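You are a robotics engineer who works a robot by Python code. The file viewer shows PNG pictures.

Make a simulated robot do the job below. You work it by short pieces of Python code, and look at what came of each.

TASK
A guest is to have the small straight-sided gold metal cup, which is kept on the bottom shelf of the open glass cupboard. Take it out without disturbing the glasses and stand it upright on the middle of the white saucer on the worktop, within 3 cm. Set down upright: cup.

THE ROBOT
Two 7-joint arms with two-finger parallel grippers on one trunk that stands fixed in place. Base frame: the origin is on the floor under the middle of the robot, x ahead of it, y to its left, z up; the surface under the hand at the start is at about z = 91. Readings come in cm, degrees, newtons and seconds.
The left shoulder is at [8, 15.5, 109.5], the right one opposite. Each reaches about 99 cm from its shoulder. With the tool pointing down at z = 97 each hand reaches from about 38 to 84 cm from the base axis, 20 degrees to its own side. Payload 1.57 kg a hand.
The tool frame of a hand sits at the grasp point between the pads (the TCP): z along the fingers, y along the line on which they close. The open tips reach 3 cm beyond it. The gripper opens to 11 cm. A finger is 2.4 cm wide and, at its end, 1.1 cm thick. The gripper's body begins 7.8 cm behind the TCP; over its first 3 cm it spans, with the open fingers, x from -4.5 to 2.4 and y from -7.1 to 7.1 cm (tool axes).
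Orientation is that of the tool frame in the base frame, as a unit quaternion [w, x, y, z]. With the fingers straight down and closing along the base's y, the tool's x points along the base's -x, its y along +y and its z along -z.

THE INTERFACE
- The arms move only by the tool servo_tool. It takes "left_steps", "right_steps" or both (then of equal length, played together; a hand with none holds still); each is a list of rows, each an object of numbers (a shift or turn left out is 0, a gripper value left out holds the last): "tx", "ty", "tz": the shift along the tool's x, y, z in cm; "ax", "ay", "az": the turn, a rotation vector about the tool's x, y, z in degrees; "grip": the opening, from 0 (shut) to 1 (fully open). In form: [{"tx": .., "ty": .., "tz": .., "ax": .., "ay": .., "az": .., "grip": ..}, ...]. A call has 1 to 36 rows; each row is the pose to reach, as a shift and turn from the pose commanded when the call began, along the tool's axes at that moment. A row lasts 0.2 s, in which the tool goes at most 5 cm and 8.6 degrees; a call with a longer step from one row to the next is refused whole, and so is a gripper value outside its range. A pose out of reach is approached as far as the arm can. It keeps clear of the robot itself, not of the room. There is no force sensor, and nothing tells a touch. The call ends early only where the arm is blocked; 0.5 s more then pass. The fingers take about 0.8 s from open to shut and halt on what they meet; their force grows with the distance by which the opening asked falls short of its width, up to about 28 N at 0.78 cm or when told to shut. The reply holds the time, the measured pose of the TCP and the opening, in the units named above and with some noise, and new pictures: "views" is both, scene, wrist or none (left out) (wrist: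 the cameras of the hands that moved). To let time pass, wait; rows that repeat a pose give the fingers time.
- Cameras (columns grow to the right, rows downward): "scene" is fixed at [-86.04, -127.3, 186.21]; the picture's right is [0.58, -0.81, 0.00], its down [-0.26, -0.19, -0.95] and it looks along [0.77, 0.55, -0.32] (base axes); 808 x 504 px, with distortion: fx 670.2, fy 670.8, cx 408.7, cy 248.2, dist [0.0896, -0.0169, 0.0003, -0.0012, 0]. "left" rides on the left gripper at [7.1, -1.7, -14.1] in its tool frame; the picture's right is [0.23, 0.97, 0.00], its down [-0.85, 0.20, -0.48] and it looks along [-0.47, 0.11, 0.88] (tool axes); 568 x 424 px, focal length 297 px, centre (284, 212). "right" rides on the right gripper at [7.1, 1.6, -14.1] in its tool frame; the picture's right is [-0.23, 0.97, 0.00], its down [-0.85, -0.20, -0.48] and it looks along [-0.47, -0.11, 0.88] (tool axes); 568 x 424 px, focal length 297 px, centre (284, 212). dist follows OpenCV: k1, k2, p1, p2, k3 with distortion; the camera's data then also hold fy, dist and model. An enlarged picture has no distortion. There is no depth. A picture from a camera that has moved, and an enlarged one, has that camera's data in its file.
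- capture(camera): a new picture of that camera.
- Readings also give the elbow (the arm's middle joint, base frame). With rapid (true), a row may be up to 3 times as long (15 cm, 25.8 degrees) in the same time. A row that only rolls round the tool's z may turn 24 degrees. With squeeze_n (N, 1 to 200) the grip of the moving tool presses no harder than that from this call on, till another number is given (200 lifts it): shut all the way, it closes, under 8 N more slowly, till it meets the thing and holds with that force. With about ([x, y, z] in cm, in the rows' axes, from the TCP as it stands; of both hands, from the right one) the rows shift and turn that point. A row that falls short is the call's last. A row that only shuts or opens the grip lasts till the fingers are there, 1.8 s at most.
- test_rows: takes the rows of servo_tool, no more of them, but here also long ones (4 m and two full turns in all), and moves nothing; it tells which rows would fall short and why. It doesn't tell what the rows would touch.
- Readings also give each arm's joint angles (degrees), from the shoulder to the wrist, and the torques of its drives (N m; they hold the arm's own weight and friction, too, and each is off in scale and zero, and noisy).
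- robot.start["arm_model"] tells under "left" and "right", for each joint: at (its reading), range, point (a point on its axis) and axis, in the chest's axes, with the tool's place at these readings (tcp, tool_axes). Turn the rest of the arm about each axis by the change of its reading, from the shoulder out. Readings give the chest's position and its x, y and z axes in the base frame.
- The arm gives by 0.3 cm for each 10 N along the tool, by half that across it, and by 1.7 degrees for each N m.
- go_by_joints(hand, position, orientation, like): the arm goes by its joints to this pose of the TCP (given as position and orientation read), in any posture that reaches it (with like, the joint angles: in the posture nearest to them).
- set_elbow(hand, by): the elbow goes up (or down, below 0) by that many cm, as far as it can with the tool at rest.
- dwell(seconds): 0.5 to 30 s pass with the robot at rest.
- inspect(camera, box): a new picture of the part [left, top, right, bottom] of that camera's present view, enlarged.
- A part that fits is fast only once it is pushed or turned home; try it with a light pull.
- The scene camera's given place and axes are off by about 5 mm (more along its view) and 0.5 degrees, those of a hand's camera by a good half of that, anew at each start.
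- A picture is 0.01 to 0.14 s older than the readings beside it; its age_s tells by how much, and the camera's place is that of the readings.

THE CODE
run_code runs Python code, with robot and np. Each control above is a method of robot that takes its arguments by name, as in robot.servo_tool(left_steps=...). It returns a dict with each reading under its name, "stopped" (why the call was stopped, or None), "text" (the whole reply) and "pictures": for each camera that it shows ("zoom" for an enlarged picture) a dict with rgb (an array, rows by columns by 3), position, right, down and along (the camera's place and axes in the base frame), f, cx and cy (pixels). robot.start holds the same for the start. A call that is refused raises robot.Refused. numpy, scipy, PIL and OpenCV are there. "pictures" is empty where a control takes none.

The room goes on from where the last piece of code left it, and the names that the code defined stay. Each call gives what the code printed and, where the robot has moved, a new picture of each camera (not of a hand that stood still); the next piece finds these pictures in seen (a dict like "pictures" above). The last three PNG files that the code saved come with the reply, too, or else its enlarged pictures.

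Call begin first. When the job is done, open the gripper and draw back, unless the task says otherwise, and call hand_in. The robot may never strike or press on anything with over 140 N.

Request:
begin()

```text
The code runs in /workdir/runs/start0.
clock: 0.0
left_position: [49.43, 15.34, 133.89]
left_orientation: [-0.001, 0.0, 1.0, 0.0]
left_width: 10.99
left_joint angles: [-13.6, 6.6, -3.4, 73.5, -8.8, 101.4, 8.6]
left_joint torques: [-2.05, -11.27, 1.69, -7.32, -0.03, -0.02, 0.03]
left_elbow: [16.25, 19.92, 147.79]
right_position: [18.38, -46.51, 133.99]
right_orientation: [-0.001, 0.0, 1.0, -0.001]
right_width: 10.98
right_joint angles: [63.0, -16.0, -1.9, 88.0, -4.4, 99.6, -65.9]
right_joint torques: [0.04, -7.26, 0.55, -8.08, -0.03, -0.07, -0.03]
right_elbow: [4.43, -15.51, 148.75]
chest position: [8.17, -0.04, 109.48]
chest axes: [[1.0, 0.0, -0.0019], [0.0, 1.0, 0.0004], [0.0019, -0.0004, 1.0]]
at 0 s; pictures: scene, right, left
```

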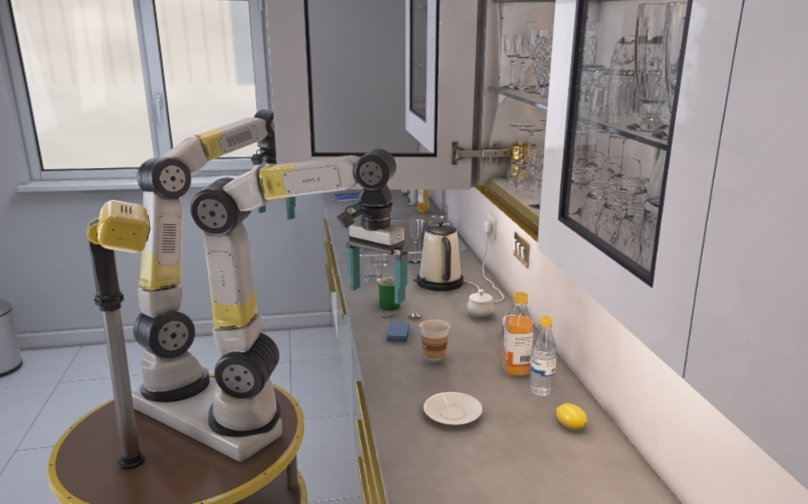

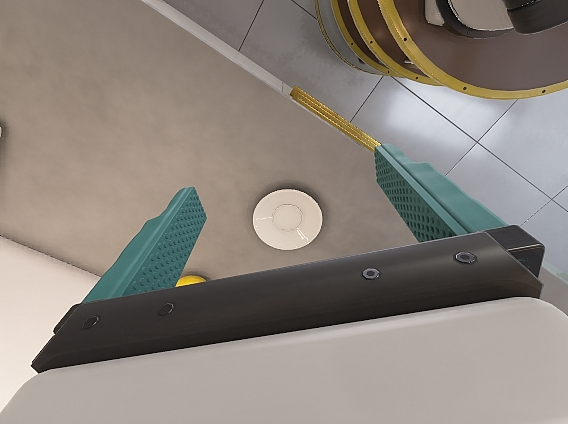

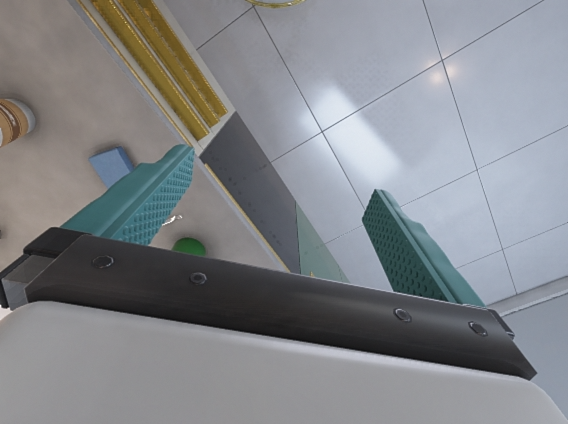

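```python
import json
s=robot.start
print(s.keys())
for k,v in s['pictures'].items():
    print(k,{a:(b if a!='rgb' else b.shape) for a,b in v.items()})
print(s['arm_model'])
r=robot.inspect(camera='scene',box=[440,60,640,260])
r=robot.inspect(camera='scene',box=[480,120,570,210])
print(r['text'])
```

```text
dict_keys(['stopped', 'text', 'clock', 'left_position', 'left_orientation', 'left_width', 'left_joint angles', 'left_joint torques', 'left_elbow', 'right_position', 'right_orientation', 'right_width', 'right_joint angles', 'right_joint torques', 'right_elbow', 'chest position', 'chest axes', 'pictures', 'arm_model'])
scene {'position': array([ -86.04, -127.3 ,  186.21]), 'right': array([ 0.583 , -0.8124,  0.    ]), 'down': array([-0.2611, -0.1873, -0.947 ]), 'along': array([ 0.7694,  0.5521, -0.3213]), 'f': 670.2, 'cx': 408.7, 'cy': 248.2, 'fy': 670.8, 'dist': array([ 0.0896, -0.0169,  0.0003, -0.0012,  0.    ]), 'model': 'radial', 'age_s': 0.042, 'rgb': (504, 808, 3)}
right {'position': array([ 11.21, -44.66, 148.2 ]), 'right': array([2.288e-01, 9.734e-01, 6.000e-04]), 'down': array([ 0.8551, -0.2013,  0.4779]), 'along': array([ 0.4653, -0.1088, -0.8785]), 'f': 297.0, 'cx': 284.0, 'cy': 212.0, 'age_s': 0.028, 'rgb': (424, 568, 3)}
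left {'position': array([ 42.31,  13.91, 148.05]), 'right': array([-2.269e-01,  9.740e-01,  2.000e-04]), 'down': array([0.8559, 0.1993, 0.4771]), 'along': array([ 0.4646,  0.1085, -0.8788]), 'f': 297.0, 'cx': 284.0, 'cy': 212.0, 'age_s': 0.026, 'rgb': (424, 568, 3)}
{'left': {'at': [-13.62, 6.6, -3.37, 73.47, -8.82, 101.41, 8.62], 'range': [[-129.0, 129.0], [-84.0, 118.0], [-147.0, 147.0], [2.0, 147.0], [-164.0, 164.0], [-115.0, 115.0], [-172.0, 172.0]], 'point': [[-0.18, 13.14, -14.79], [-0.21, 15.54, 0.02], [1.08, 17.09, 11.61], [7.86, 19.97, 38.34], [17.98, 19.03, 44.3], [40.88, 15.56, 49.05], [40.9, 15.56, 42.05]], 'axis': [[-0.0019, 0.1597, 0.9872], [0.2358, 0.9594, -0.1547], [-0.1098, -0.1319, -0.9852], [0.1786, 0.9724, -0.1501], [-0.9686, 0.147, -0.2006], [0.15, 0.9887, 0.0001], [-0.0028, 0.0003, 1.0]], 'slides': [False, False, False, False, False, False, False], 'tcp': [40.95, 15.55, 24.75], 'tool_axes': [[-1.0, 0.0001, -0.0028], [0.0001, 1.0, -0.0003], [0.0028, -0.0003, -1.0]]}, 'right': {'at': [62.97, -16.02, -1.92, 88.04, -4.42, 99.61, -65.92], 'range': [[-129.0, 129.0], [-84.0, 118.0], [-147.0, 147.0], [2.0, 147.0], [-164.0, 164.0], [-115.0, 115.0], [-172.0, 172.0]], 'point': [[-0.18, -13.08, -14.78], [-0.21, -15.46, 0.03], [-1.71, -14.4, 11.66], [-3.64, -15.42, 39.29], [0.29, -24.97, 44.95], [9.79, -46.26, 48.93], [9.81, -46.26, 41.93]], 'axis': [[0.0019, 0.159, -0.9873], [0.8907, 0.4486, 0.0739], [-0.1273, 0.0899, 0.9878], [0.9048, 0.4185, 0.0785], [0.4018, -0.9001, 0.1683], [0.913, 0.408, 0.0025], [0.0028, -0.0003, -1.0]], 'slides': [False, False, False, False, False, False, False], 'tcp': [9.86, -46.26, 24.63], 'tool_axes': [[-1.0, 0.0, -0.0028], [0.0, 1.0, -0.0003], [0.0028, -0.0003, -1.0]]}}
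5.65 times; it has an f, cx and cy of its own
at 0 s; pictures: 002_zoom.png, 003_zoom.png
```

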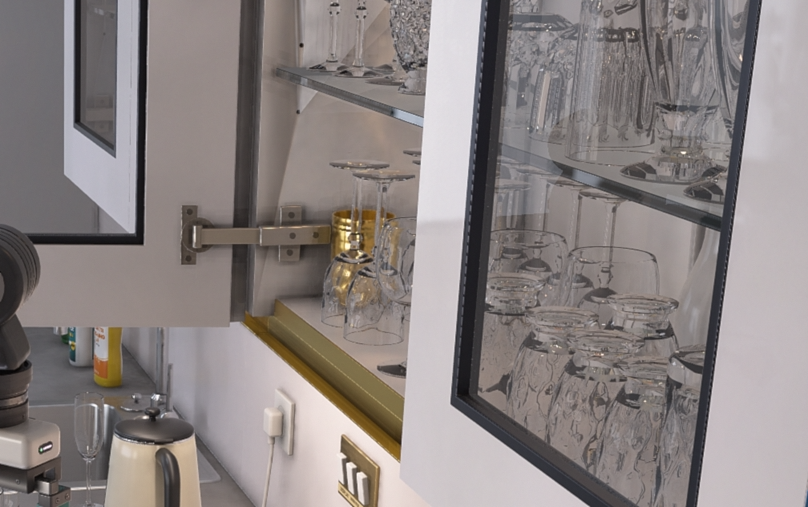

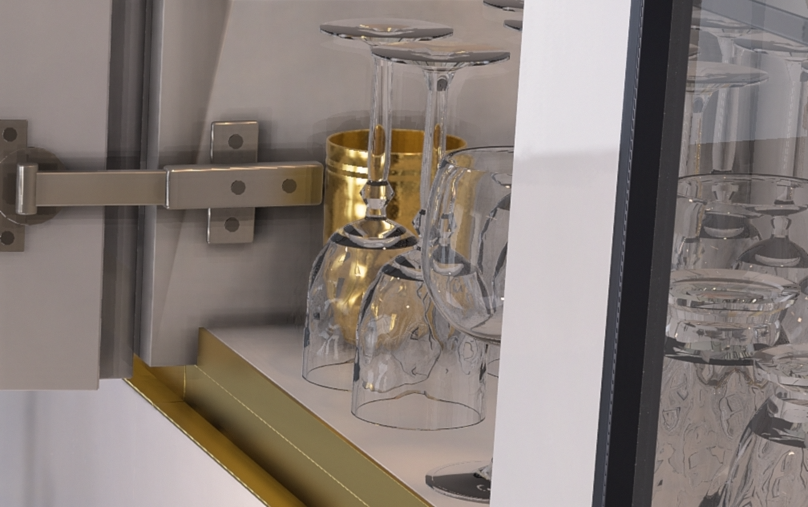

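```python
import cv2
from scipy.spatial.transform import Rotation as Rot
from PIL import Image, ImageDraw
np.set_printoptions(precision=2,suppress=True,linewidth=150)
def ray(p,u,v):
    x=(u-p['cx'])/p['f']; y=(v-p['cy'])/p.get('fy',p['f'])
    if 'dist' in p and p['dist'] is not None:
        K=np.array([[p['f'],0,p['cx']],[0,p.get('fy',p['f']),p['cy']],[0,0,1]])
        x,y=cv2.undistortPoints(np.array([[[u,v]]],float),K,np.array(p['dist']))[0,0]
    d=np.array(p['along'])+x*np.array(p['right'])+y*np.array(p['down'])
    return np.array(p['position'],float),d/np.linalg.norm(d)
def onz(p,u,v,z):
    o,d=ray(p,u,v); return o+d*(z-o[2])/d[2]
def onplane(p,u,v,n,c):
    o,d=ray(p,u,v); return o+d*(c-o@n)/(d@n)
def proj(p,X):
    X=np.array(X,float)-p['position']
    c=np.array([X@p['right'],X@p['down'],X@p['along']])
    if 'dist' in p and p['dist'] is not None:
        K=np.array([[p['f'],0,p['cx']],[0,p.get('fy',p['f']),p['cy']],[0,0,1]])
        return cv2.projectPoints(c[None],np.zeros(3),np.zeros(3),K,np.array(p['dist']))[0][0,0]
    return np.array([p['cx']+p['f']*c[0]/c[2],p['cy']+p.get('fy',p['f'])*c[1]/c[2]])
def tri(*obs):
    A=np.zeros((3,3));b=np.zeros(3);R=[]
    for p,u,v in obs:
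        o,d=ray(p,u,v);M=np.eye(3)-np.outer(d,d);A+=M;b+=M@o;R.append((o,M))
    X=np.linalg.solve(A,b)
    return X,[round(float(np.linalg.norm(M@(X-o))),2) for o,M in R]
S0=s['pictures']['scene'];R0=s['pictures']['right'];L0=s['pictures']['left']
print('saucer',tri((S0,452.5,408),(R0,287.5,218.5)))
print('lemon',tri((S0,571,416),(R0,191,284)))
print('sponge',tri((S0,398,329),(L0,112,167)))
for uv in [(143,0),(282,93)]: print('edge R',onz(R0,*uv,91))
for uv in [(68,0),(290,272)]: print('edge L',onz(L0,*uv,91))
for uv in [(389,503),(350,320),(326,215)]: print('edge S',onz(S0,*uv,91))
for uv in [(675,503),(560,357),(450,225)]: print('back S',onz(S0,*uv,91))
```

```text
saucer (array([ 40.94, -50.55,  93.96]), [0.73, 0.73])
lemon (array([ 52.53, -76.48,  95.33]), [0.28, 0.28])
sponge (array([ 68.06, -13.02,  94.63]), [0.46, 0.46])
edge R [ -0.69 -64.69  91.  ]
edge R [ 17.69 -46.51  91.  ]
edge L [ 43.18 -20.81  91.  ]
edge L [88.46 26.19 91.  ]
edge S [  6.1  -56.18  91.  ]
edge S [69.59  8.62 91.  ]
edge S [160.39 102.1   91.  ]
back S [  41.22 -103.66   91.  ]
back S [ 86.37 -59.08  91.  ]
back S [182.66  40.49  91.  ]
at 0 s; pictures: none, as the robot has not moved
```

```python
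U=np.array([1,-1,0])/2**.5; W=np.array([1,1,0])/2**.5; Z=np.array([0,0,1.])
M=np.array([U,W,Z])
def room(X): return M@np.array(X)
def base(X): return M.T@np.array(X,float)
print('right',room(s['right_position']),'left',room(s['left_position']), 'shoulders',room([8,15.5,109.5]),room([8,-15.5,109.5]))
print('cam',room(S0['position']))
for name,uv in dict(cup=(519,150),hingecorner=(474,187),closed_door_bl=(538,247),closed_door_br=(684,377),shelf_left=(489,179),glassshelf=(488,88)).items():
    print(name,[room(onplane(S0,*uv,U,c)) for c in (66,70,74,78)])
for name,uv in dict(door_bot_r=(470,188),door_bot_l=(275,190),door_top=(265,0)).items():
    print(name,[room(onplane(S0,*uv,W,c)) for c in (35,45,55,65)])
r=robot.inspect(camera='scene',box=[230,0,560,260])
r=robot.inspect(camera='scene',box=[320,180,620,460])
```

```text
right [ 45.88 -19.89 133.99] left [ 24.11  45.8  133.89] shoulders [ -5.3   16.62 109.5 ] [ 16.62  -5.3  109.5 ]
cam [  29.18 -150.85  186.21]
cup [array([ 66.  , -42.11, 165.33]), array([ 70.  , -30.3 , 163.06]), array([ 74.  , -18.49, 160.8 ]), array([ 78.  ,  -6.68, 158.53])]
hingecorner [array([ 66.  , -13.72, 152.2 ]), array([ 70.  ,   1.18, 148.5 ]), array([ 74.  ,  16.07, 144.81]), array([ 78.  ,  30.97, 141.11])]
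closed_door_bl [array([ 66.  , -54.  , 151.96]), array([ 70.  , -43.47, 148.24]), array([ 74.  , -32.95, 144.52]), array([ 78.  , -22.43, 140.8 ])]
closed_door_br [array([ 66.  , -95.98, 152.28]), array([ 70.  , -90.01, 148.59]), array([ 74.  , -84.05, 144.91]), array([ 78.  , -78.09, 141.22])]
shelf_left [array([ 66.  , -24.89, 156.47]), array([ 70.  , -11.21, 153.24]), array([ 74.  ,   2.47, 150.  ]), array([ 78.  ,  16.15, 146.77])]
glassshelf [array([ 66.  , -21.59, 173.63]), array([ 70.  ,  -7.55, 172.26]), array([ 74. ,   6.5, 170.9]), array([ 78.  ,  20.54, 169.53])]
door_bot_r [array([ 77.89,  35.  , 139.86]), array([ 80.51,  45.  , 137.37]), array([ 83.13,  55.  , 134.88]), array([ 85.75,  65.  , 132.38])]
door_bot_l [array([ 22.12,  35.  , 141.43]), array([ 21.74,  45.  , 139.02]), array([ 21.36,  55.  , 136.61]), array([ 20.98,  65.  , 134.2 ])]
door_top [array([ 23.1 ,  35.  , 190.28]), array([ 22.78,  45.  , 190.5 ]), array([ 22.45,  55.  , 190.72]), array([ 22.12,  65.  , 190.94])]
at 0 s; pictures: 004_zoom.png, 005_zoom.png
```

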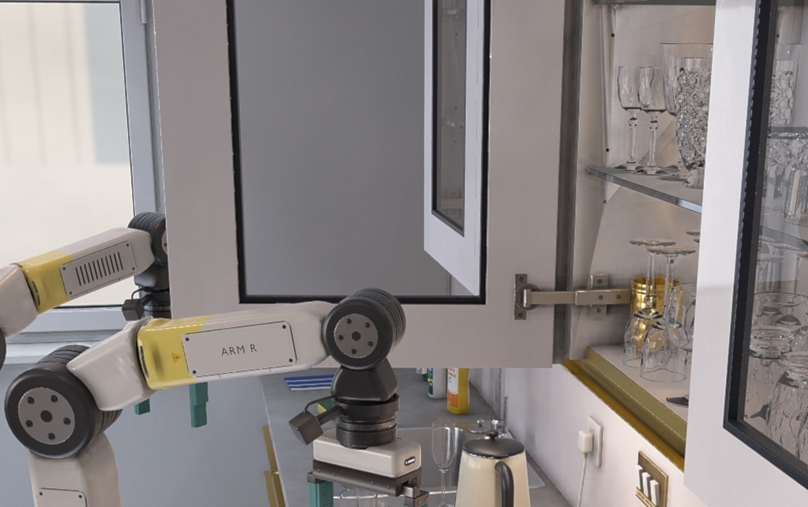

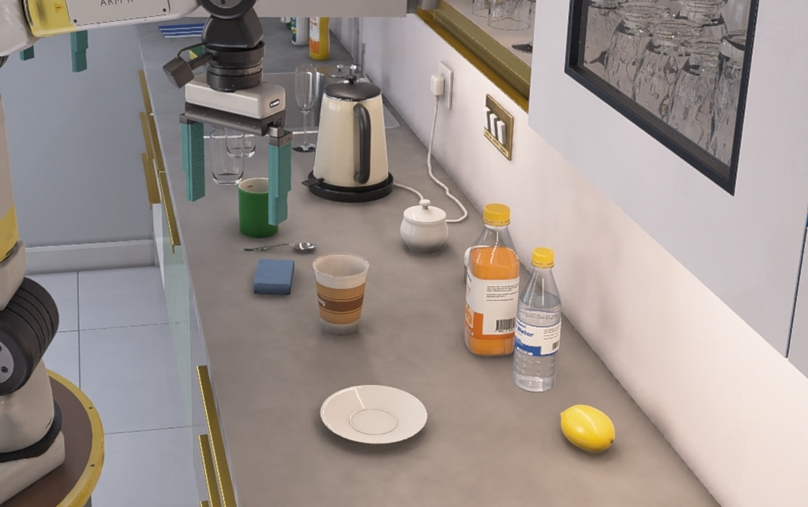

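```python
from scipy.optimize import least_squares
CH=np.array(s['chest position']);CA=np.array(s['chest axes']).T
def fk(q,hand='right'):
    m=s['arm_model'][hand]; R=np.eye(3);t=np.zeros(3);pts=[]
    for i in range(7):
        p=np.array(m['point'][i]);a=np.array(m['axis'][i]);a=a/np.linalg.norm(a)
        pts.append(R@p+t)
        Ri=Rot.from_rotvec(a*np.radians(q[i]-m['at'][i])).as_matrix()
        t=R@(p-Ri@p)+t;R=R@Ri
    tcp=R@np.array(m['tcp'])+t; T=R@np.array(m['tool_axes']).T
    return CH+CA@tcp,CA@T,np.array([CH+CA@p for p in pts])
def q2R(q): return Rot.from_quat([q[1],q[2],q[3],q[0]]).as_matrix()
def R2q(R):
    q=Rot.from_matrix(R).as_quat();return [float(q[3]),float(q[0]),float(q[1]),float(q[2])]
def ik(P,R,q0,hand='right',wq=0.002):
    rg=np.array(s['arm_model'][hand]['range'])
    def f(q):
        p,T,_=fk(q,hand)
        return np.r_[p-P,np.degrees(Rot.from_matrix(T@R.T).as_rotvec())*.5,wq*(q-q0)]
    r=least_squares(f,np.clip(q0,rg[:,0]+3.1,rg[:,1]-3.1),bounds=(rg[:,0]+3,rg[:,1]-3))
    return r.x,np.linalg.norm(r.fun[:6])
def ori(yaw=0,pitch=0,roll=0):
    # yaw: left from U; pitch: down positive; roll 0 = camera on top
    y=np.radians(yaw);p=np.radians(pitch)
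    h=U*np.cos(y)+W*np.sin(y)
    z=h*np.cos(p)-Z*np.sin(p); x=h*np.sin(p)+Z*np.cos(p)
    R=np.array([x,np.cross(z,x),z]).T
    return R@Rot.from_euler('z',roll,degrees=True).as_matrix()
q0=np.array(s['right_joint angles'])
print(fk(q0)[0],room(fk(q0)[2].T).T)
rng=np.random.default_rng(0)
for roll in (0,180,90,-90):
    P=base([45,-12,155]);R=ori(0,0,roll)
    print('roll',roll)
    for k in range(6):
        qq=q0 if k==0 else q0+rng.normal(0,60,7)
        q,e=ik(P,R,qq)
        if e<.1: print(q,'elbow',room(fk(q)[2][3]),'wrist',room(fk(q)[2][5]))
```

```text
[ 18.09 -46.33 134.09] [[ 14.9   -3.64  94.7 ]
 [ 16.59  -5.33 109.5 ]
 [ 14.8   -5.63 121.14]
 [ 14.21  -7.69 148.77]
 [ 23.75 -11.66 154.42]
 [ 45.53 -19.99 158.39]
 [ 45.53 -19.98 151.39]]
roll 0
[  13.91  -55.16   -1.07  115.49  -57.12   36.25 -139.97] elbow [ -6.11 -23.83 135.88] wrist [ 20.7  -11.99 155.  ]
[  -7.06  -55.33   -0.06  115.49  -75.02   53.77 -129.04] elbow [  0.95 -31.89 134.07] wrist [ 20.7  -11.99 155.  ]
[123.27 -51.55  -2.12 115.49 -90.02 -78.89 -71.18] elbow [ 14.    19.07 140.35] wrist [ 20.7  -11.99 155.  ]
[ -34.27  -55.1     1.24  115.49  -89.66   78.29 -125.47] elbow [ 13.66 -37.49 132.1 ] wrist [ 20.7  -11.99 155.  ]
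[  34.59  -54.71   -1.92  115.49  -21.82   23.97 -169.  ] elbow [ -9.63 -13.91 137.65] wrist [ 20.7  -11.99 155.  ]
[ 94.26 -52.54  -2.77 115.48  75.04  53.78 112.38] elbow [  0.95  13.07 140.65] wrist [ 20.7 -12.  155. ]
roll 180
[ 60.6  -53.85  -2.66 115.48  40.1   28.12 -43.31] elbow [ -8.59  -0.79 139.48] wrist [ 20.7  -12.01 155.  ]
[ 60.83 -53.84  -2.66 115.48  40.5   28.25 -43.64] elbow [ -8.55  -0.68 139.49] wrist [ 20.7  -12.01 155.  ]
[126.   -51.45  -2.03 115.48  91.22  81.27 -71.17] elbow [ 15.33  19.27 140.27] wrist [ 20.7  -12.01 155.  ]
[ 87.38 -52.8   -2.83 115.48  70.4   47.99 -65.3 ] elbow [ -1.62  10.74 140.54] wrist [ 20.7  -12.01 155.  ]
[ 32.94 -54.76  -1.88 115.49 -25.61  24.56  14.28] elbow [ -9.49 -14.74 137.52] wrist [ 20.7  -12.01 155.  ]
[108.27 -52.01  -2.54 115.49  82.87  65.86 -70.35] elbow [  6.91  16.78 140.66] wrist [ 20.7  -12.01 155.  ]
roll 90
[ 36.64 -54.65  -2.01 115.47 -16.81  23.36 -83.41] elbow [ -9.77 -12.87 137.82] wrist [ 20.7  -12.   155.01]
[  73.86  -53.33   -2.82  115.47   58.43   37.15 -147.63] elbow [ -5.8    5.34 140.13] wrist [ 20.7  -12.   155.01]
[ -71.83  -54.05    2.54  115.48 -108.43  111.74  -40.75] elbow [ 32.45 -34.43 130.85] wrist [ 20.7  -12.   155.01]
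[ 126.    -51.46   -2.03  115.47   91.22   81.27 -161.16] elbow [ 15.33  19.27 140.26] wrist [ 20.7  -12.   155.01]
[  9.4  -55.23  -0.87 115.48 -61.92  39.8  -46.6 ] elbow [ -4.86 -25.78 135.48] wrist [ 20.7  -12.   155.01]
roll -90
[ 88.02 -52.78  -2.82 115.49  70.87  48.52  24.45] elbow [ -1.39  10.97 140.55] wrist [ 20.7  -12.   154.99]
[ 67.43 -53.59  -2.76 115.49  50.67  32.47  38.17] elbow [ -7.33   2.45 139.84] wrist [ 20.7 -12.  155. ]
[118.58 -51.68  -2.27 115.49  87.84  74.82  18.88] elbow [ 11.73  18.55 140.48] wrist [ 20.7 -12.  155. ]
[  68.14  -53.57   -2.76  115.51 -128.39  -32.95 -142.56] elbow [ -7.18   2.78 139.87] wrist [ 20.7  -11.99 154.99]
[ 48.61 -54.28  -2.38 115.49  14.3   23.1   68.97] elbow [ -9.83  -6.77 138.72] wrist [ 20.7 -12.  155. ]
[ 82.25 -53.01  -2.84 115.5   66.4   43.75  27.03] elbow [ -3.36   8.81 140.41] wrist [ 20.7  -12.   154.99]
at 0 s; pictures: none, as the robot has not moved
```

```python
P=base([44,-16,159]);R=ori(0,0,0)
q1,e=ik(P,R,np.array([5,-55,-1,115,-65,42,-135.]));print(q1,e)
for t in np.linspace(0,1,8):
    q=q0+(q1-q0)*t;p,T,pts=fk(q)
    print(room(p),'cam',room(p+T@[7.1,1.6,-14.1]),'wrist',room(pts[5]),'elb',room(pts[3]))
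```

```text
[   1.18  -55.04   -2.74  106.18  -61.6    48.46 -144.41] 0.00032006806140657445
[ 45.55 -19.97 134.09] cam [ 39.38 -23.86 148.18] wrist [ 45.53 -19.99 158.39] elb [ 14.21  -7.69 148.77]
[ 46.11 -19.56 136.3 ] cam [ 39.25 -23.01 150.19] wrist [ 42.27 -15.83 160.  ] elb [ 10.21  -8.09 148.3 ]
[ 46.72 -19.18 139.24] cam [ 39.1  -22.21 152.83] wrist [ 38.31 -12.89 161.16] elb [  6.34  -9.62 147.32]
[ 47.2  -18.67 142.8 ] cam [ 38.66 -21.27 155.92] wrist [ 34.   -11.23 161.8 ] elb [  2.89 -12.19 145.81]
[ 47.32 -18.   146.8 ] cam [ 37.63 -20.14 159.18] wrist [ 29.69 -10.85 161.91] elb [  0.14 -15.66 143.8 ]
[ 46.89 -17.23 151.02] cam [ 35.8  -18.99 162.23] wrist [ 25.68 -11.63 161.47] elb [ -1.69 -19.81 141.27]
[ 45.79 -16.5  155.18] cam [ 33.16 -18.05 164.65] wrist [ 22.28 -13.43 160.5 ] elb [ -2.44 -24.38 138.28]
[ 44. -16. 159.] cam [ 29.9 -17.6 166.1] wrist [ 19.7  -15.99 159.  ] elb [ -1.99 -29.09 134.87]
at 0 s; pictures: none, as the robot has not moved
```

```python
last=robot.go_by_joints(hand='right',position=P.tolist(),orientation=R2q(R),like=q1.tolist())
print(last['text'])
```

```text
clock: 4.6
left_position: [49.51, 15.59, 133.97]
left_orientation: [-0.001, 0.0, 1.0, 0.0]
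left_width: 10.99
left_joint angles: [-13.6, 6.6, -3.4, 73.5, -8.8, 101.5, 8.7]
left_joint torques: [-2.11, -11.2, 1.72, -7.3, -0.03, -0.01, 0.03]
left_elbow: [16.05, 19.78, 147.79]
right_position: [19.86, -42.34, 158.92]
right_orientation: [0.271, 0.654, -0.271, 0.652]
right_width: 10.98
right_joint angles: [100.3, -45.7, -7.9, 106.1, 76.4, 64.3, 112.9]
right_joint torques: [-0.22, 3.98, -0.49, -8.28, 1.08, -0.56, -0.07]
right_elbow: [12.11, 4.46, 143.22]
chest position: [8.12, -0.01, 109.44]
chest axes: [[1.0, 0.0, -0.0019], [0.0, 1.0, -0.0003], [0.0019, 0.0003, 1.0]]
at 5 s; pictures: scene, right
```

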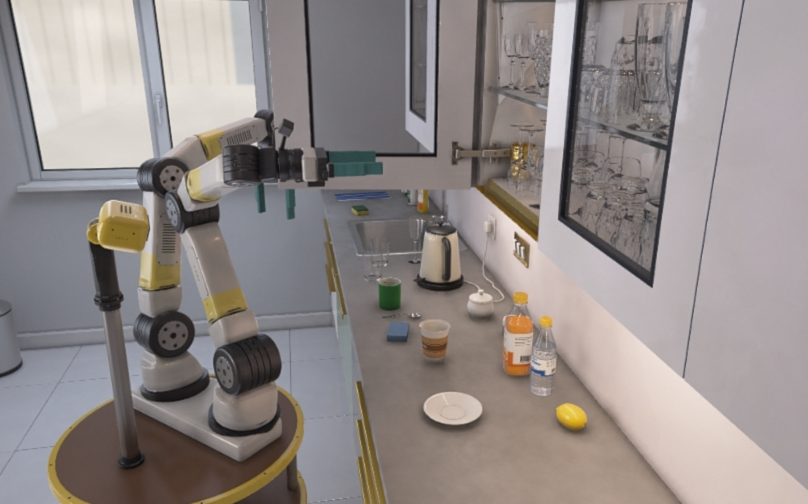

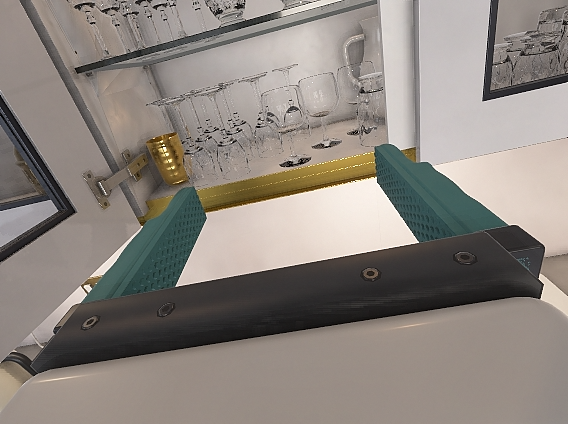

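```python
R1=seen['right'];S1=seen['scene']
r=robot.inspect(camera='right',box=[60,50,300,230]);Z1=r['pictures']['zoom']
r=robot.inspect(camera='right',box=[120,90,250,210]);Z1b=r['pictures']['zoom']
r=robot.inspect(camera='scene',box=[480,120,570,210]);ZS=r['pictures']['zoom']
print({a:b for a,b in Z1.items() if a!='rgb'},Z1['rgb'].shape)
```

```text
{'position': array([  8.75, -33.57, 166.23]), 'right': array([-0.69, -0.69, -0.23]), 'down': array([-0.2 ,  0.48, -0.86]), 'along': array([ 0.7 , -0.55, -0.47]), 'f': 699.5, 'cx': 529.0, 'cy': 381.6, 'age_s': 0.048} (424, 568, 3)
at 5 s; pictures: 008_zoom.png, 009_zoom.png, 010_zoom.png
```

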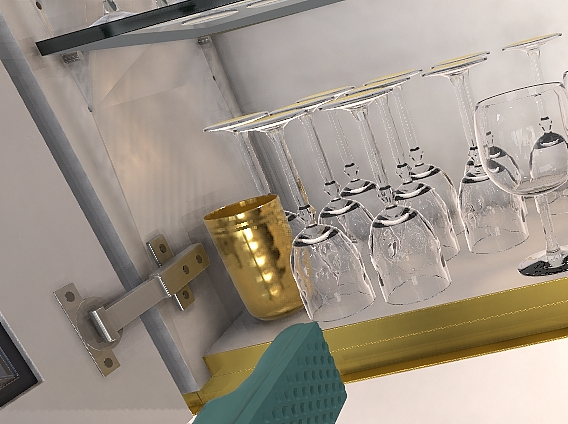

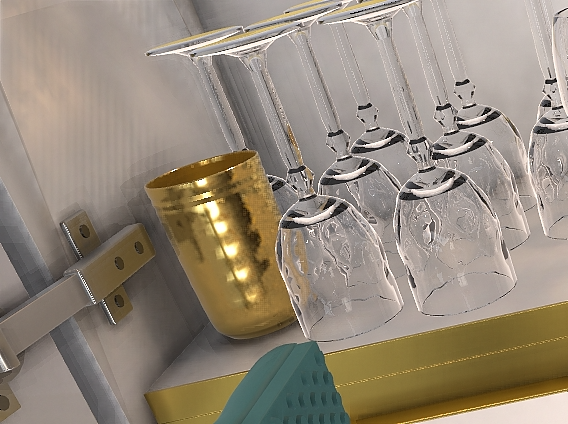

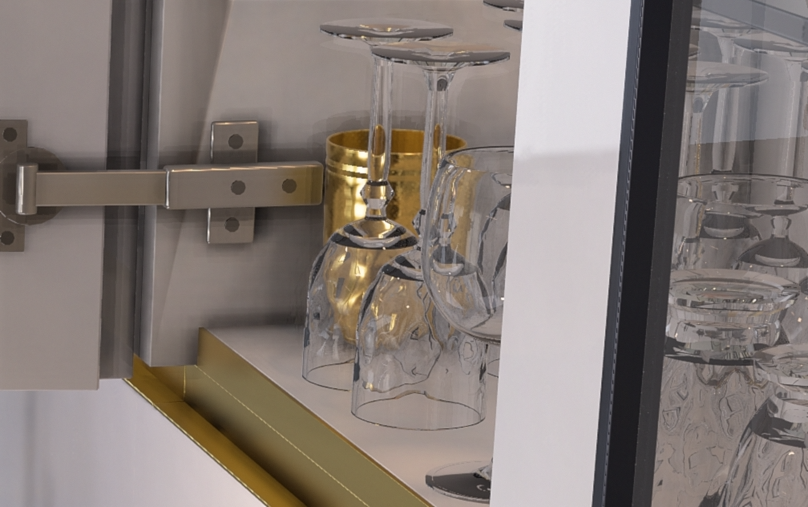

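```python
def T(name,*obs):
    X,e=tri(*obs);print(name,room(X),e);return room(X)
T('cup rim c',(Z1b,202,171),(ZS,397,142))
T('shelf corner',(Z1b,146,394),(ZS,201,328))
T('hinge screw far',(Z1b,139,246),(ZS,289,186))
T('hinge screw near',(Z1b,119,263),(ZS,238,187))
T('hinge screw top',(Z1b,83,232),(ZS,236,141))
T('hinge screw bot',(Z1b,118,302),(ZS,232,225))
T('door screw top',(Z1,70,297),(ZS,9,134))
T('door screw bot',(Z1,108,362),(ZS,7,238))
T('glass1 foot',(Z1b,251,40),(ZS,386,30))
T('glass1 knob',(Z1b,301,182),(ZS,376,193))
T('glass2 foot',(Z1b,370,8),(ZS,441,55))
T('glass shelf corner',(Z1,38,44),(S1,488,87))
T('door bot corner',(R1,141,224),(S1,470,188))
T('closed door bl',(R1,421,162),(S1,538,247))
```

```text
cup rim c [ 83.8    7.07 157.27] [0.25, 0.25]
shelf corner [ 76.55  11.11 148.55] [0.45, 0.45]
hinge screw far [ 79.9    9.86 155.05] [0.36, 0.36]
hinge screw near [ 77.57   9.88 155.03] [0.32, 0.32]
hinge screw top [ 77.68  10.89 156.84] [0.27, 0.27]
hinge screw bot [ 77.68  10.9  153.16] [0.35, 0.35]
door screw top [ 67.43  11.23 157.39] [0.27, 0.27]
door screw bot [ 67.53  11.32 152.9 ] [0.43, 0.43]
glass1 foot [ 80.96   1.06 162.96] [0.13, 0.13]
glass1 knob [ 81.01   1.3  156.16] [0.21, 0.21]
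glass2 foot [ 81.37  -4.65 162.89] [0.24, 0.24]
glass shelf corner [ 75.21  10.7  170.62] [0.1, 0.1]
door bot corner [ 71.72  10.79 146.51] [0.63, 0.63]
closed door bl [ 73.53 -34.99 145.96] [0.77, 0.77]
at 5 s; pictures: none, as the robot has not moved
```

```python
r=robot.inspect(camera='scene',box=[210,100,400,220]);ZG=r['pictures']['zoom']
r=robot.inspect(camera='scene',box=[290,125,390,205]);ZG2=r['pictures']['zoom']
im=Image.fromarray(S0['rgb']).crop((320,140,430,320)).resize((550,900),Image.LANCZOS);im.save('g0.png')
Image.fromarray(ZG['rgb']).save('g1.png');Image.fromarray(ZG2['rgb']).save('g2.png')
```

```text
at 5 s; pictures: g0.png, g1.png, g2.png
```

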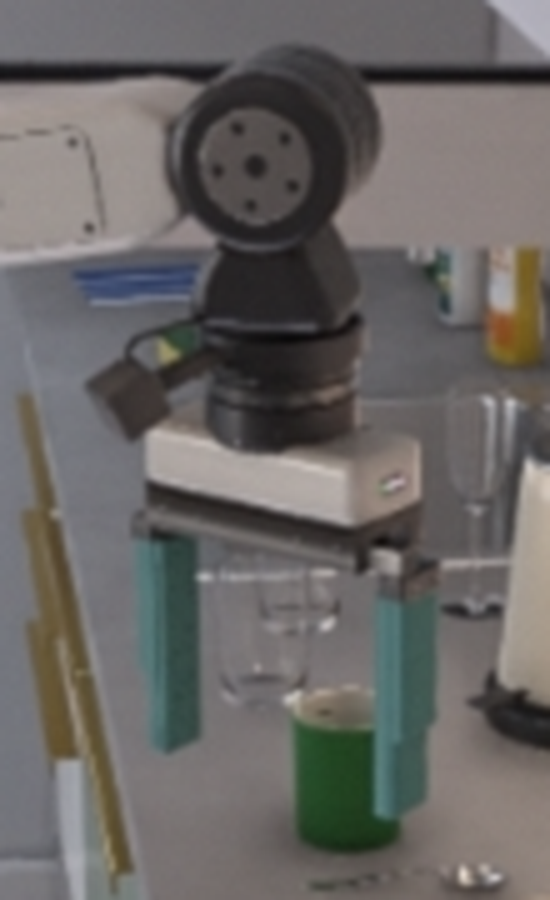

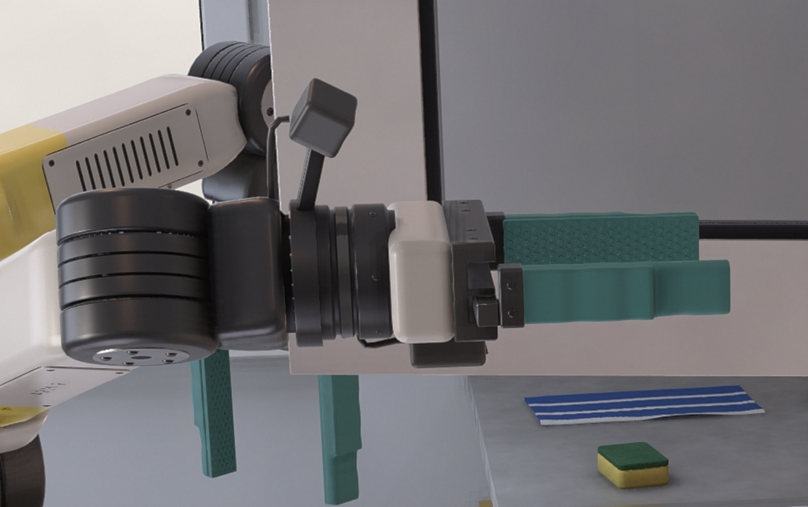

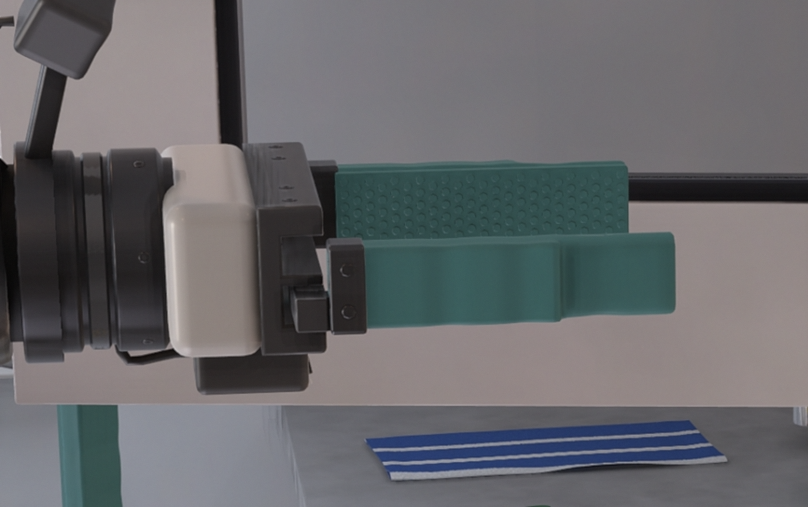

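```python
T('door free corner?',(S0,275,190),(S0,275,190)) if False else None
print('door free edge',room(onplane(S0,275,190,W,11.5)),room(onplane(S0,265,0,W,11.5)))
def fam(Pr,R,q1s=(-30,-15,0,15,30,45,60,75,90)):
    P=base(Pr)
    for a in q1s:
        q,e=ik(P,R,np.array([a,-20,0,80,np.clip((a-45)*1.3,-80,80),50,-140 if a<45 else 140.]),wq=np.array([.02,.001,.004,.001,.001,.001,.001]))
        if e<.2: print('  ',q,'elbow',room(fk(q)[2][3]))
for Pr,o in [((56,-14,159),(0,0,0)),((68,0,160),(0,0,0)),((82,6,155),(10,0,0)),((82,4,157),(10,20,0))]:
    print(Pr,o);fam(Pr,ori(*o))
```

```text
door free edge [ 23.01  11.5  147.09] [ 23.87  11.5  189.77]
(56, -14, 159) (0, 0, 0)
   [ -29.96  -46.92  -14.71  102.44  -89.59   59.3  -131.11] elbow [ 13.97 -34.   136.43]
   [ -14.95  -44.12  -14.35  102.44  -80.12   47.06 -132.49] elbow [  8.49 -30.54 138.7 ]
   [   0.07  -41.62  -13.    102.44  -68.28   35.8  -137.29] elbow [  4.33 -25.95 140.78]
   [  15.07  -39.55  -10.76  102.44  -51.15   26.19 -148.14] elbow [  1.56 -20.69 142.54]
   [  29.64  -38.05   -7.89  102.44  -24.67   19.77 -169.  ] elbow [  0.16 -15.29 143.91]
   [ 45.07 -37.03  -4.33 102.43  13.13  18.68 158.87] elbow [ -0.05  -9.52 144.98]
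   [ 59.93 -36.65  -0.62 102.43  42.99  23.44 134.39] elbow [  0.91  -4.11 145.64]
   [ 74.91 -36.85   3.17 102.43  61.77  31.37 121.17] elbow [  2.95   1.07 145.92]
   [ 89.91 -37.64   6.75 102.43  74.11  40.76 114.72] elbow [  6.04   5.8  145.81]
(68, 0, 160) (0, 0, 0)
   [ -29.48  -21.5   -26.91   90.73  -91.11   45.97 -115.86] elbow [ 19.48 -20.77 145.65]
   [ -14.57  -19.28  -19.14   90.73  -85.34   39.7  -116.14] elbow [ 17.14 -18.46 146.66]
   [   0.27  -18.02  -10.48   90.73  -79.55   34.28 -117.34] elbow [ 15.36 -16.17 147.38]
   [  15.07  -17.54   -1.38   90.73  -73.15   29.37 -119.6 ] elbow [ 13.94 -13.85 147.89]
   [  29.87  -17.8     7.78   90.73  -65.23   24.68 -123.52] elbow [ 12.77 -11.4  148.26]
   [ 82.27 -25.93  34.06  90.87  19.86  13.94 169.  ] elbow [ 10.8    0.77 148.01]
   [ 82.55 -25.99  34.23  90.82  19.98  14.01 169.  ] elbow [ 10.82   0.85 148.  ]
   [ 82.83 -26.05  34.39  90.76  20.11  14.08 169.  ] elbow [ 10.84   0.94 147.99]
   [ 89.88 -28.32  36.35  90.73  37.94  16.23 154.55] elbow [ 11.15   3.29 147.57]
(82, 6, 155) (10, 0, 0)
   [ -27.6     1.83  -55.48   79.26  -56.43    8.28 -130.49] elbow [ 25.05  -7.41 147.94]
   [ -13.31    1.39  -40.41   79.25  -59.46    8.84 -128.15] elbow [ 25.16  -7.75 147.9 ]
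   [   1.05    1.18  -25.55   79.25  -61.23    9.21 -126.84] elbow [ 25.23  -7.96 147.87]
   [  15.44    1.09  -10.77   79.25  -62.53    9.5  -125.9 ] elbow [ 25.28  -8.13 147.84]
   [  29.83    1.08    3.97   79.25  -63.65    9.77 -125.1 ] elbow [ 25.33  -8.28 147.82]
   [ 72.99   1.58  48.55  79.26 112.18 -10.85  57.79] elbow [ 25.54  -8.88 147.72]
   [ 87.19   2.29  63.87  79.27 109.44 -11.74  59.51] elbow [ 25.72  -9.34 147.63]
(82, 4, 157) (10, 20, 0)
   [  49.1    11.19   32.16   48.75  -28.3    48.72 -169.  ] elbow [ 31.72  -8.27 145.77]
at 5 s; pictures: none, as the robot has not moved
```

```python
qc=np.array(last['right_joint angles'])
P=base([52,-14,159]);R=ori(0,0,0)
q1,e=ik(P,R,np.array([5,-42,-12,102,-62,32,-140.]));print(q1,e)
for t in np.linspace(0,1,8):
    q=qc+(q1-qc)*t;p,Tm,pts=fk(q)
    print(room(p),'cam',room(p+Tm@[7.1,1.6,-14.1]),'wrist',room(pts[5]),'elb',room(pts[3]))
cmdP=np.array(last['right_position']);cmdR=q2R(last['right_orientation'])
cmdP=base([44,-16,159]);cmdR=ori(0,0,0)
def mkrows(P,R,step=3.0,ang=6.0,grip=None,P0=None,R0_=None,n=None):
    P0=cmdP if P0 is None else P0;R0_=cmdR if R0_ is None else R0_
    d=R0_.T@(P-P0);rv=np.degrees(Rot.from_matrix(R0_.T@R).as_rotvec())
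    if n is None: n=max(1,int(np.ceil(max(np.linalg.norm(d)/step,np.linalg.norm(rv)/ang))))
    rows=[]
    for i in range(1,n+1):
        t=i/n
        row=dict(zip(['tx','ty','tz','ax','ay','az'],[float(v) for v in np.r_[d*t,rv*t]]))
        if grip is not None: row['grip']=float(grip)
        rows.append(row)
    return rows
print(robot.test_rows(right_steps=mkrows(base([68,0,160]),ori(0,0,0)))['text'])
```

```text
[   6.34  -45.41   -8.49  104.62  -61.41   36.01 -141.54] 6.813119595585991e-05
[ 43.76 -16.32 159.01] cam [ 29.66 -17.88 166.1 ] wrist [ 19.46 -16.22 159.  ] elb [  5.31  11.63 143.24]
[ 44.44 -16.12 153.86] cam [ 31.82 -12.53 162.78] wrist [ 20.68 -16.74 158.9 ] elb [  0.96   7.59 143.3 ]
[ 44.68 -16.58 150.13] cam [ 31.75  -9.6  156.13] wrist [ 21.99 -16.98 158.82] elb [ -2.35   2.66 143.13]
[ 45.21 -17.57 148.24] cam [ 30.44 -11.97 149.73] wrist [ 23.32 -16.93 158.78] elb [ -4.43  -2.89 142.75]
[ 46.5  -18.5  148.36] cam [ 30.64 -18.32 147.91] wrist [ 24.63 -16.59 158.76] elb [ -5.17  -8.74 142.18]
[ 48.49 -18.58 150.42] cam [ 33.49 -23.42 152.26] wrist [ 25.83 -15.96 158.8 ] elb [ -4.53 -14.59 141.46]
[ 50.61 -17.16 154.13] cam [ 36.9  -22.51 160.04] wrist [ 26.87 -15.08 158.88] elb [ -2.56 -20.11 140.62]
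[ 52. -14. 159.] cam [ 37.9 -15.6 166.1] wrist [ 27.7  -13.99 159.  ] elb [  0.65 -24.99 139.72]
every row is in reach
at 5 s; pictures: scene
```

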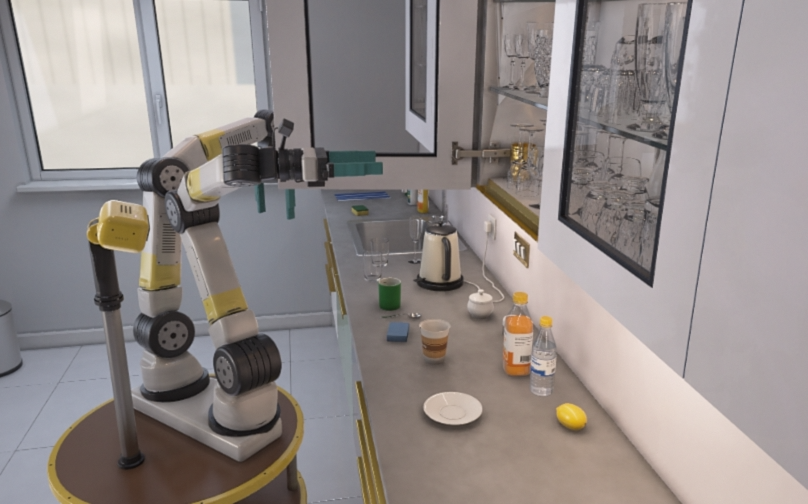

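```python
def show(r):
    print('stopped',r['stopped'],'t',r['clock'],'TCP',room(r['right_position']),'w',r['right_width'],'elbow',room(r['right_elbow']),'q',r['right_joint angles'],'tau',r['right_joint torques'])
    print('  err pos',room(np.array(r['right_position'])-cmdP),'rot',np.degrees(Rot.from_matrix(cmdR.T@q2R(r['right_orientation'])).as_rotvec()))
try:
    last=robot.go_by_joints(hand='right',position=P.tolist(),orientation=R2q(R),like=q1.tolist())
    cmdP,cmdR=P,R
    show(last)
except robot.Refused as e: print(e)
```

```text
stopped None t 12.9 TCP [ 52.06 -14.06 158.98] w 10.98 elbow [  0.54 -24.95 139.71] q [6.2, -45.7, -8.4, 104.5, -61.4, 36.5, -141.7] tau [1.18, 6.2, 3.29, -7.81, -0.39, -1.04, -0.09]
  err pos [ 0.06 -0.06 -0.02] rot [-0.05 -0.07 -0.03]
at 13 s; pictures: scene, right
```

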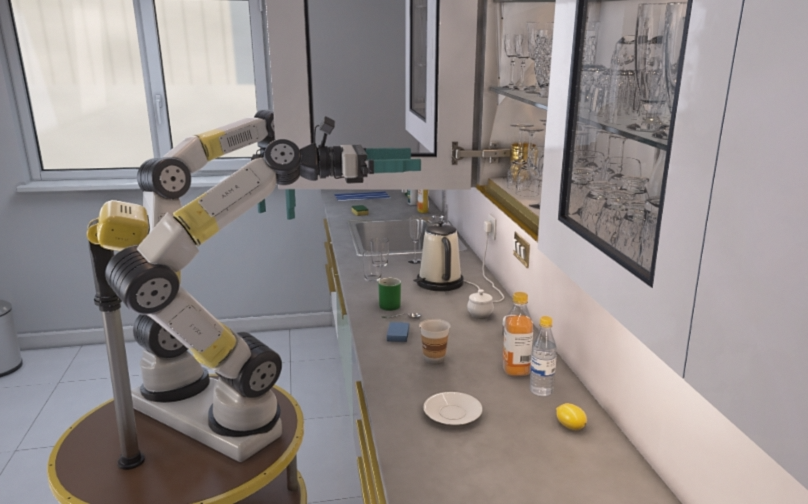

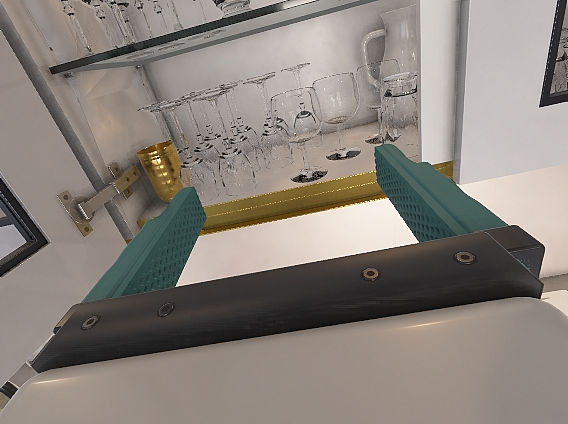

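```python
def go(Pr,o=None,step=3.0,ang=6.0,grip=None,R=None,quiet=False,**kw):
    global cmdP,cmdR,last
    P=base(Pr)
    if R is None: R=cmdR if o is None else ori(*o)
    rows=mkrows(P,R,step,ang,grip)
    last=robot.servo_tool(right_steps=rows,**kw)
    cmdP,cmdR=P,R
    if not quiet or last['stopped']: show(last)
    return last
V={}
def snap(name,box=None):
    r=robot.capture(camera='right') if box is None else robot.inspect(camera='right',box=box)
    V[name]=r['pictures']['right' if box is None else 'zoom'];return V[name]
def around(name,Xr,h=60):
    p=robot.capture(camera='right')['pictures']['right']
    u,v=proj(p,base(Xr));w_=h*568/424
    u=np.clip(u,w_,568-w_);v=np.clip(v,h,424-h)
    return snap(name,[int(u-w_),int(v-h),int(u+w_),int(v+h)])
go([64,-1,156],(8,0,0))
around('a',[82,5,155],70)
```

```text
stopped None t 14.6 TCP [ 64.12  -0.92 155.85] w 10.98 elbow [  8.72 -17.35 146.25] q [14.1, -26.9, -5.8, 103.5, -68.8, 18.2, -123.9] tau [-0.12, -2.01, 1.94, -9.58, -0.31, -0.82, -0.07]
  err pos [ 0.12  0.08 -0.15] rot [ 0.05 -0.08 -0.03]
at 15 s; pictures: scene, right, 019_zoom.png
```

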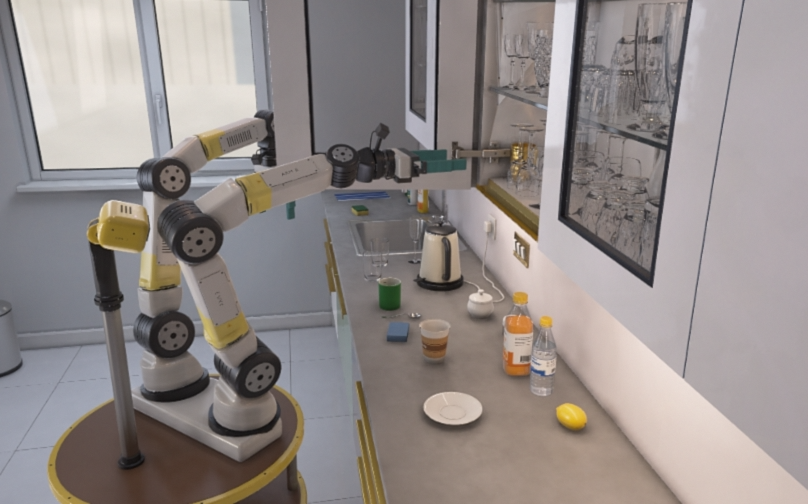

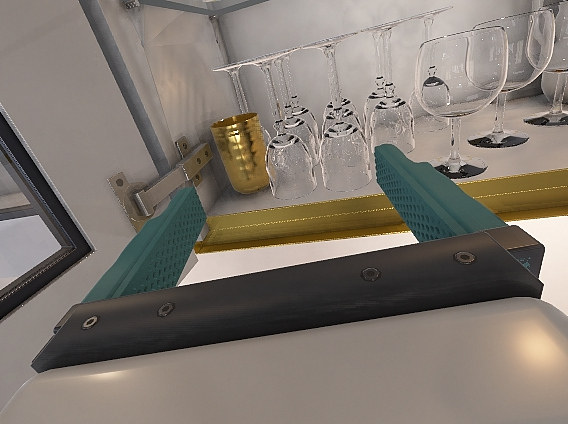

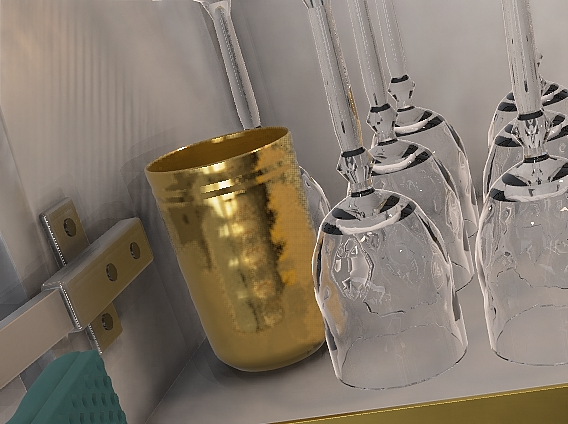

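```python
V['a0']=seen['right']
go([69,0.5,161.5],(0,0,0))
snap('b0')
around('b',[82,5,156],80)
Image.fromarray(V['b0']['rgb']).resize((1136,848),Image.LANCZOS).save('b0.png')
Image.fromarray(V['b']['rgb']).resize((1136,848),Image.LANCZOS).save('b.png')
```

```text
stopped None t 15.7 TCP [ 69.07   0.68 161.54] w 10.98 elbow [ 15.34 -12.87 148.39] q [15.5, -15.5, -0.9, 86.0, -68.4, 30.4, -125.0] tau [-0.02, -6.22, 1.34, -8.46, -0.65, -0.89, -0.01]
  err pos [0.07 0.18 0.04] rot [-0.08 -0.24 -0.27]
at 16 s; pictures: scene, right, b0.png, b.png
```

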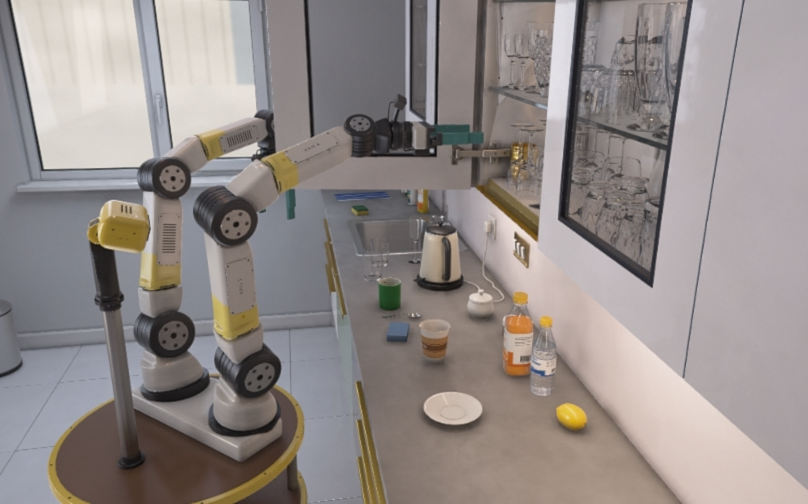

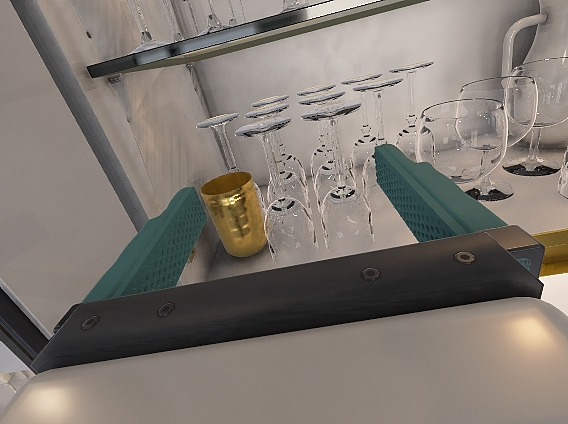

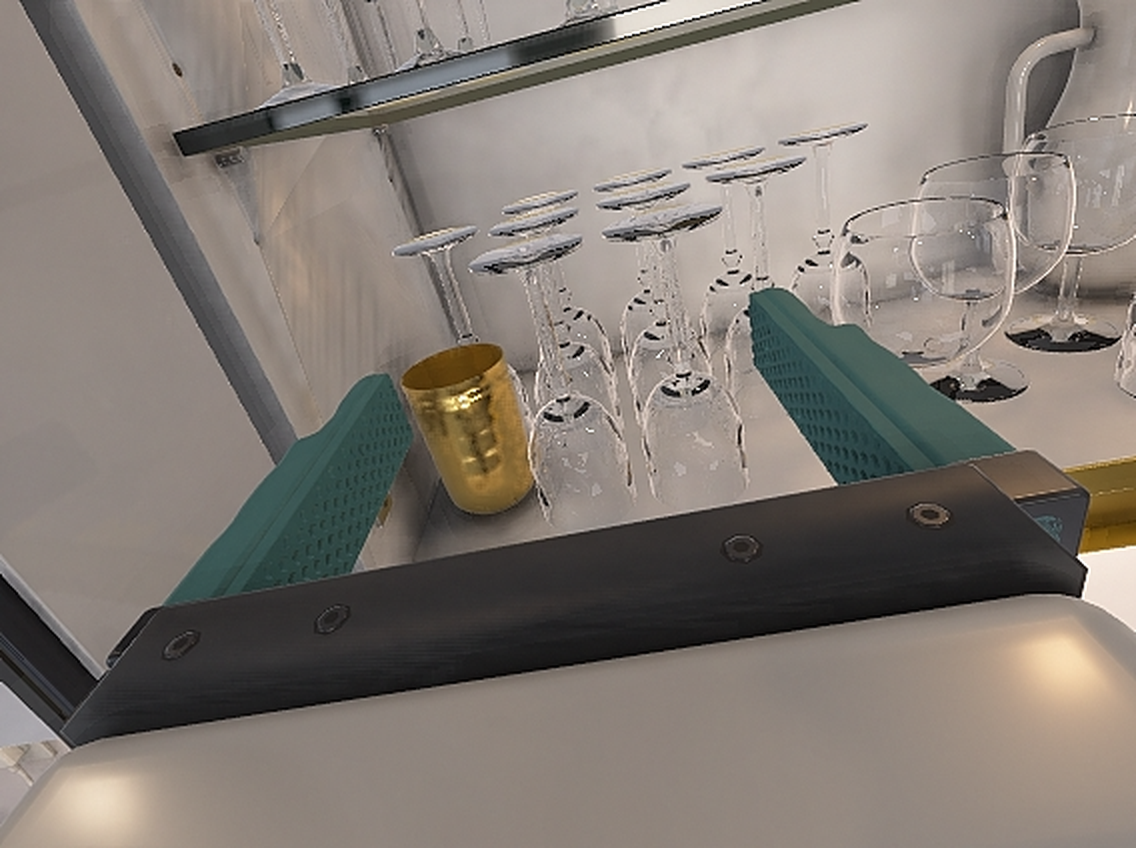

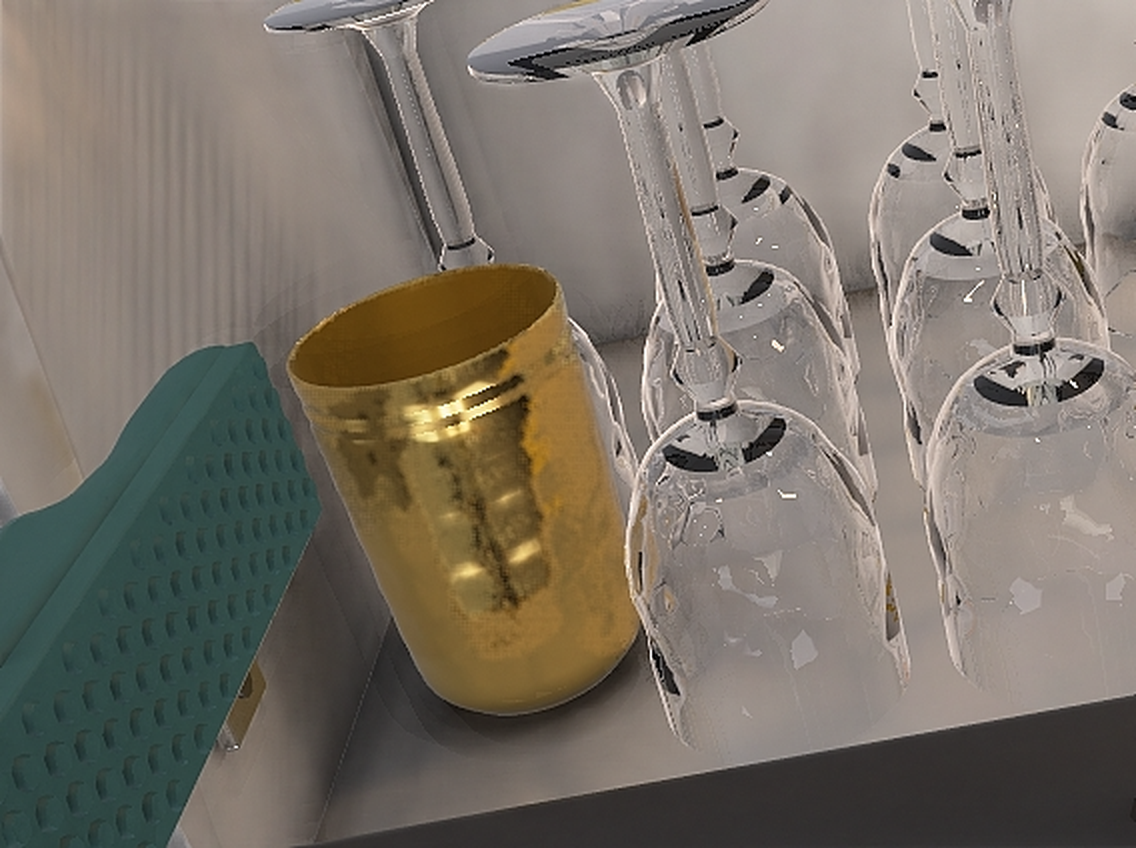

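```python
go([63,0.5,161.5],(0,0,0))
print(robot.test_rows(right_steps=mkrows(base([63,1.5,160]),ori(0,0,-40)))['text'])
q,e=ik(base([63,1.5,160]),ori(0,0,-40),np.array(last['right_joint angles']));print(q,e)
```

```text
stopped None t 16.5 TCP [ 63.09   0.59 161.74] w 10.98 elbow [ 10.82 -15.22 147.14] q [15.2, -22.7, 3.2, 92.2, -69.7, 34.7, -123.6] tau [-0.21, -2.83, 0.83, -8.91, -0.58, -0.7, -0.09]
  err pos [0.09 0.09 0.24] rot [-0.05 -0.01 -0.18]
every row is in reach
[  12.78  -22.61    2.93   95.53  -75.82   35.7  -156.88] 0.0006688658242201174
at 16 s; pictures: scene, right
```

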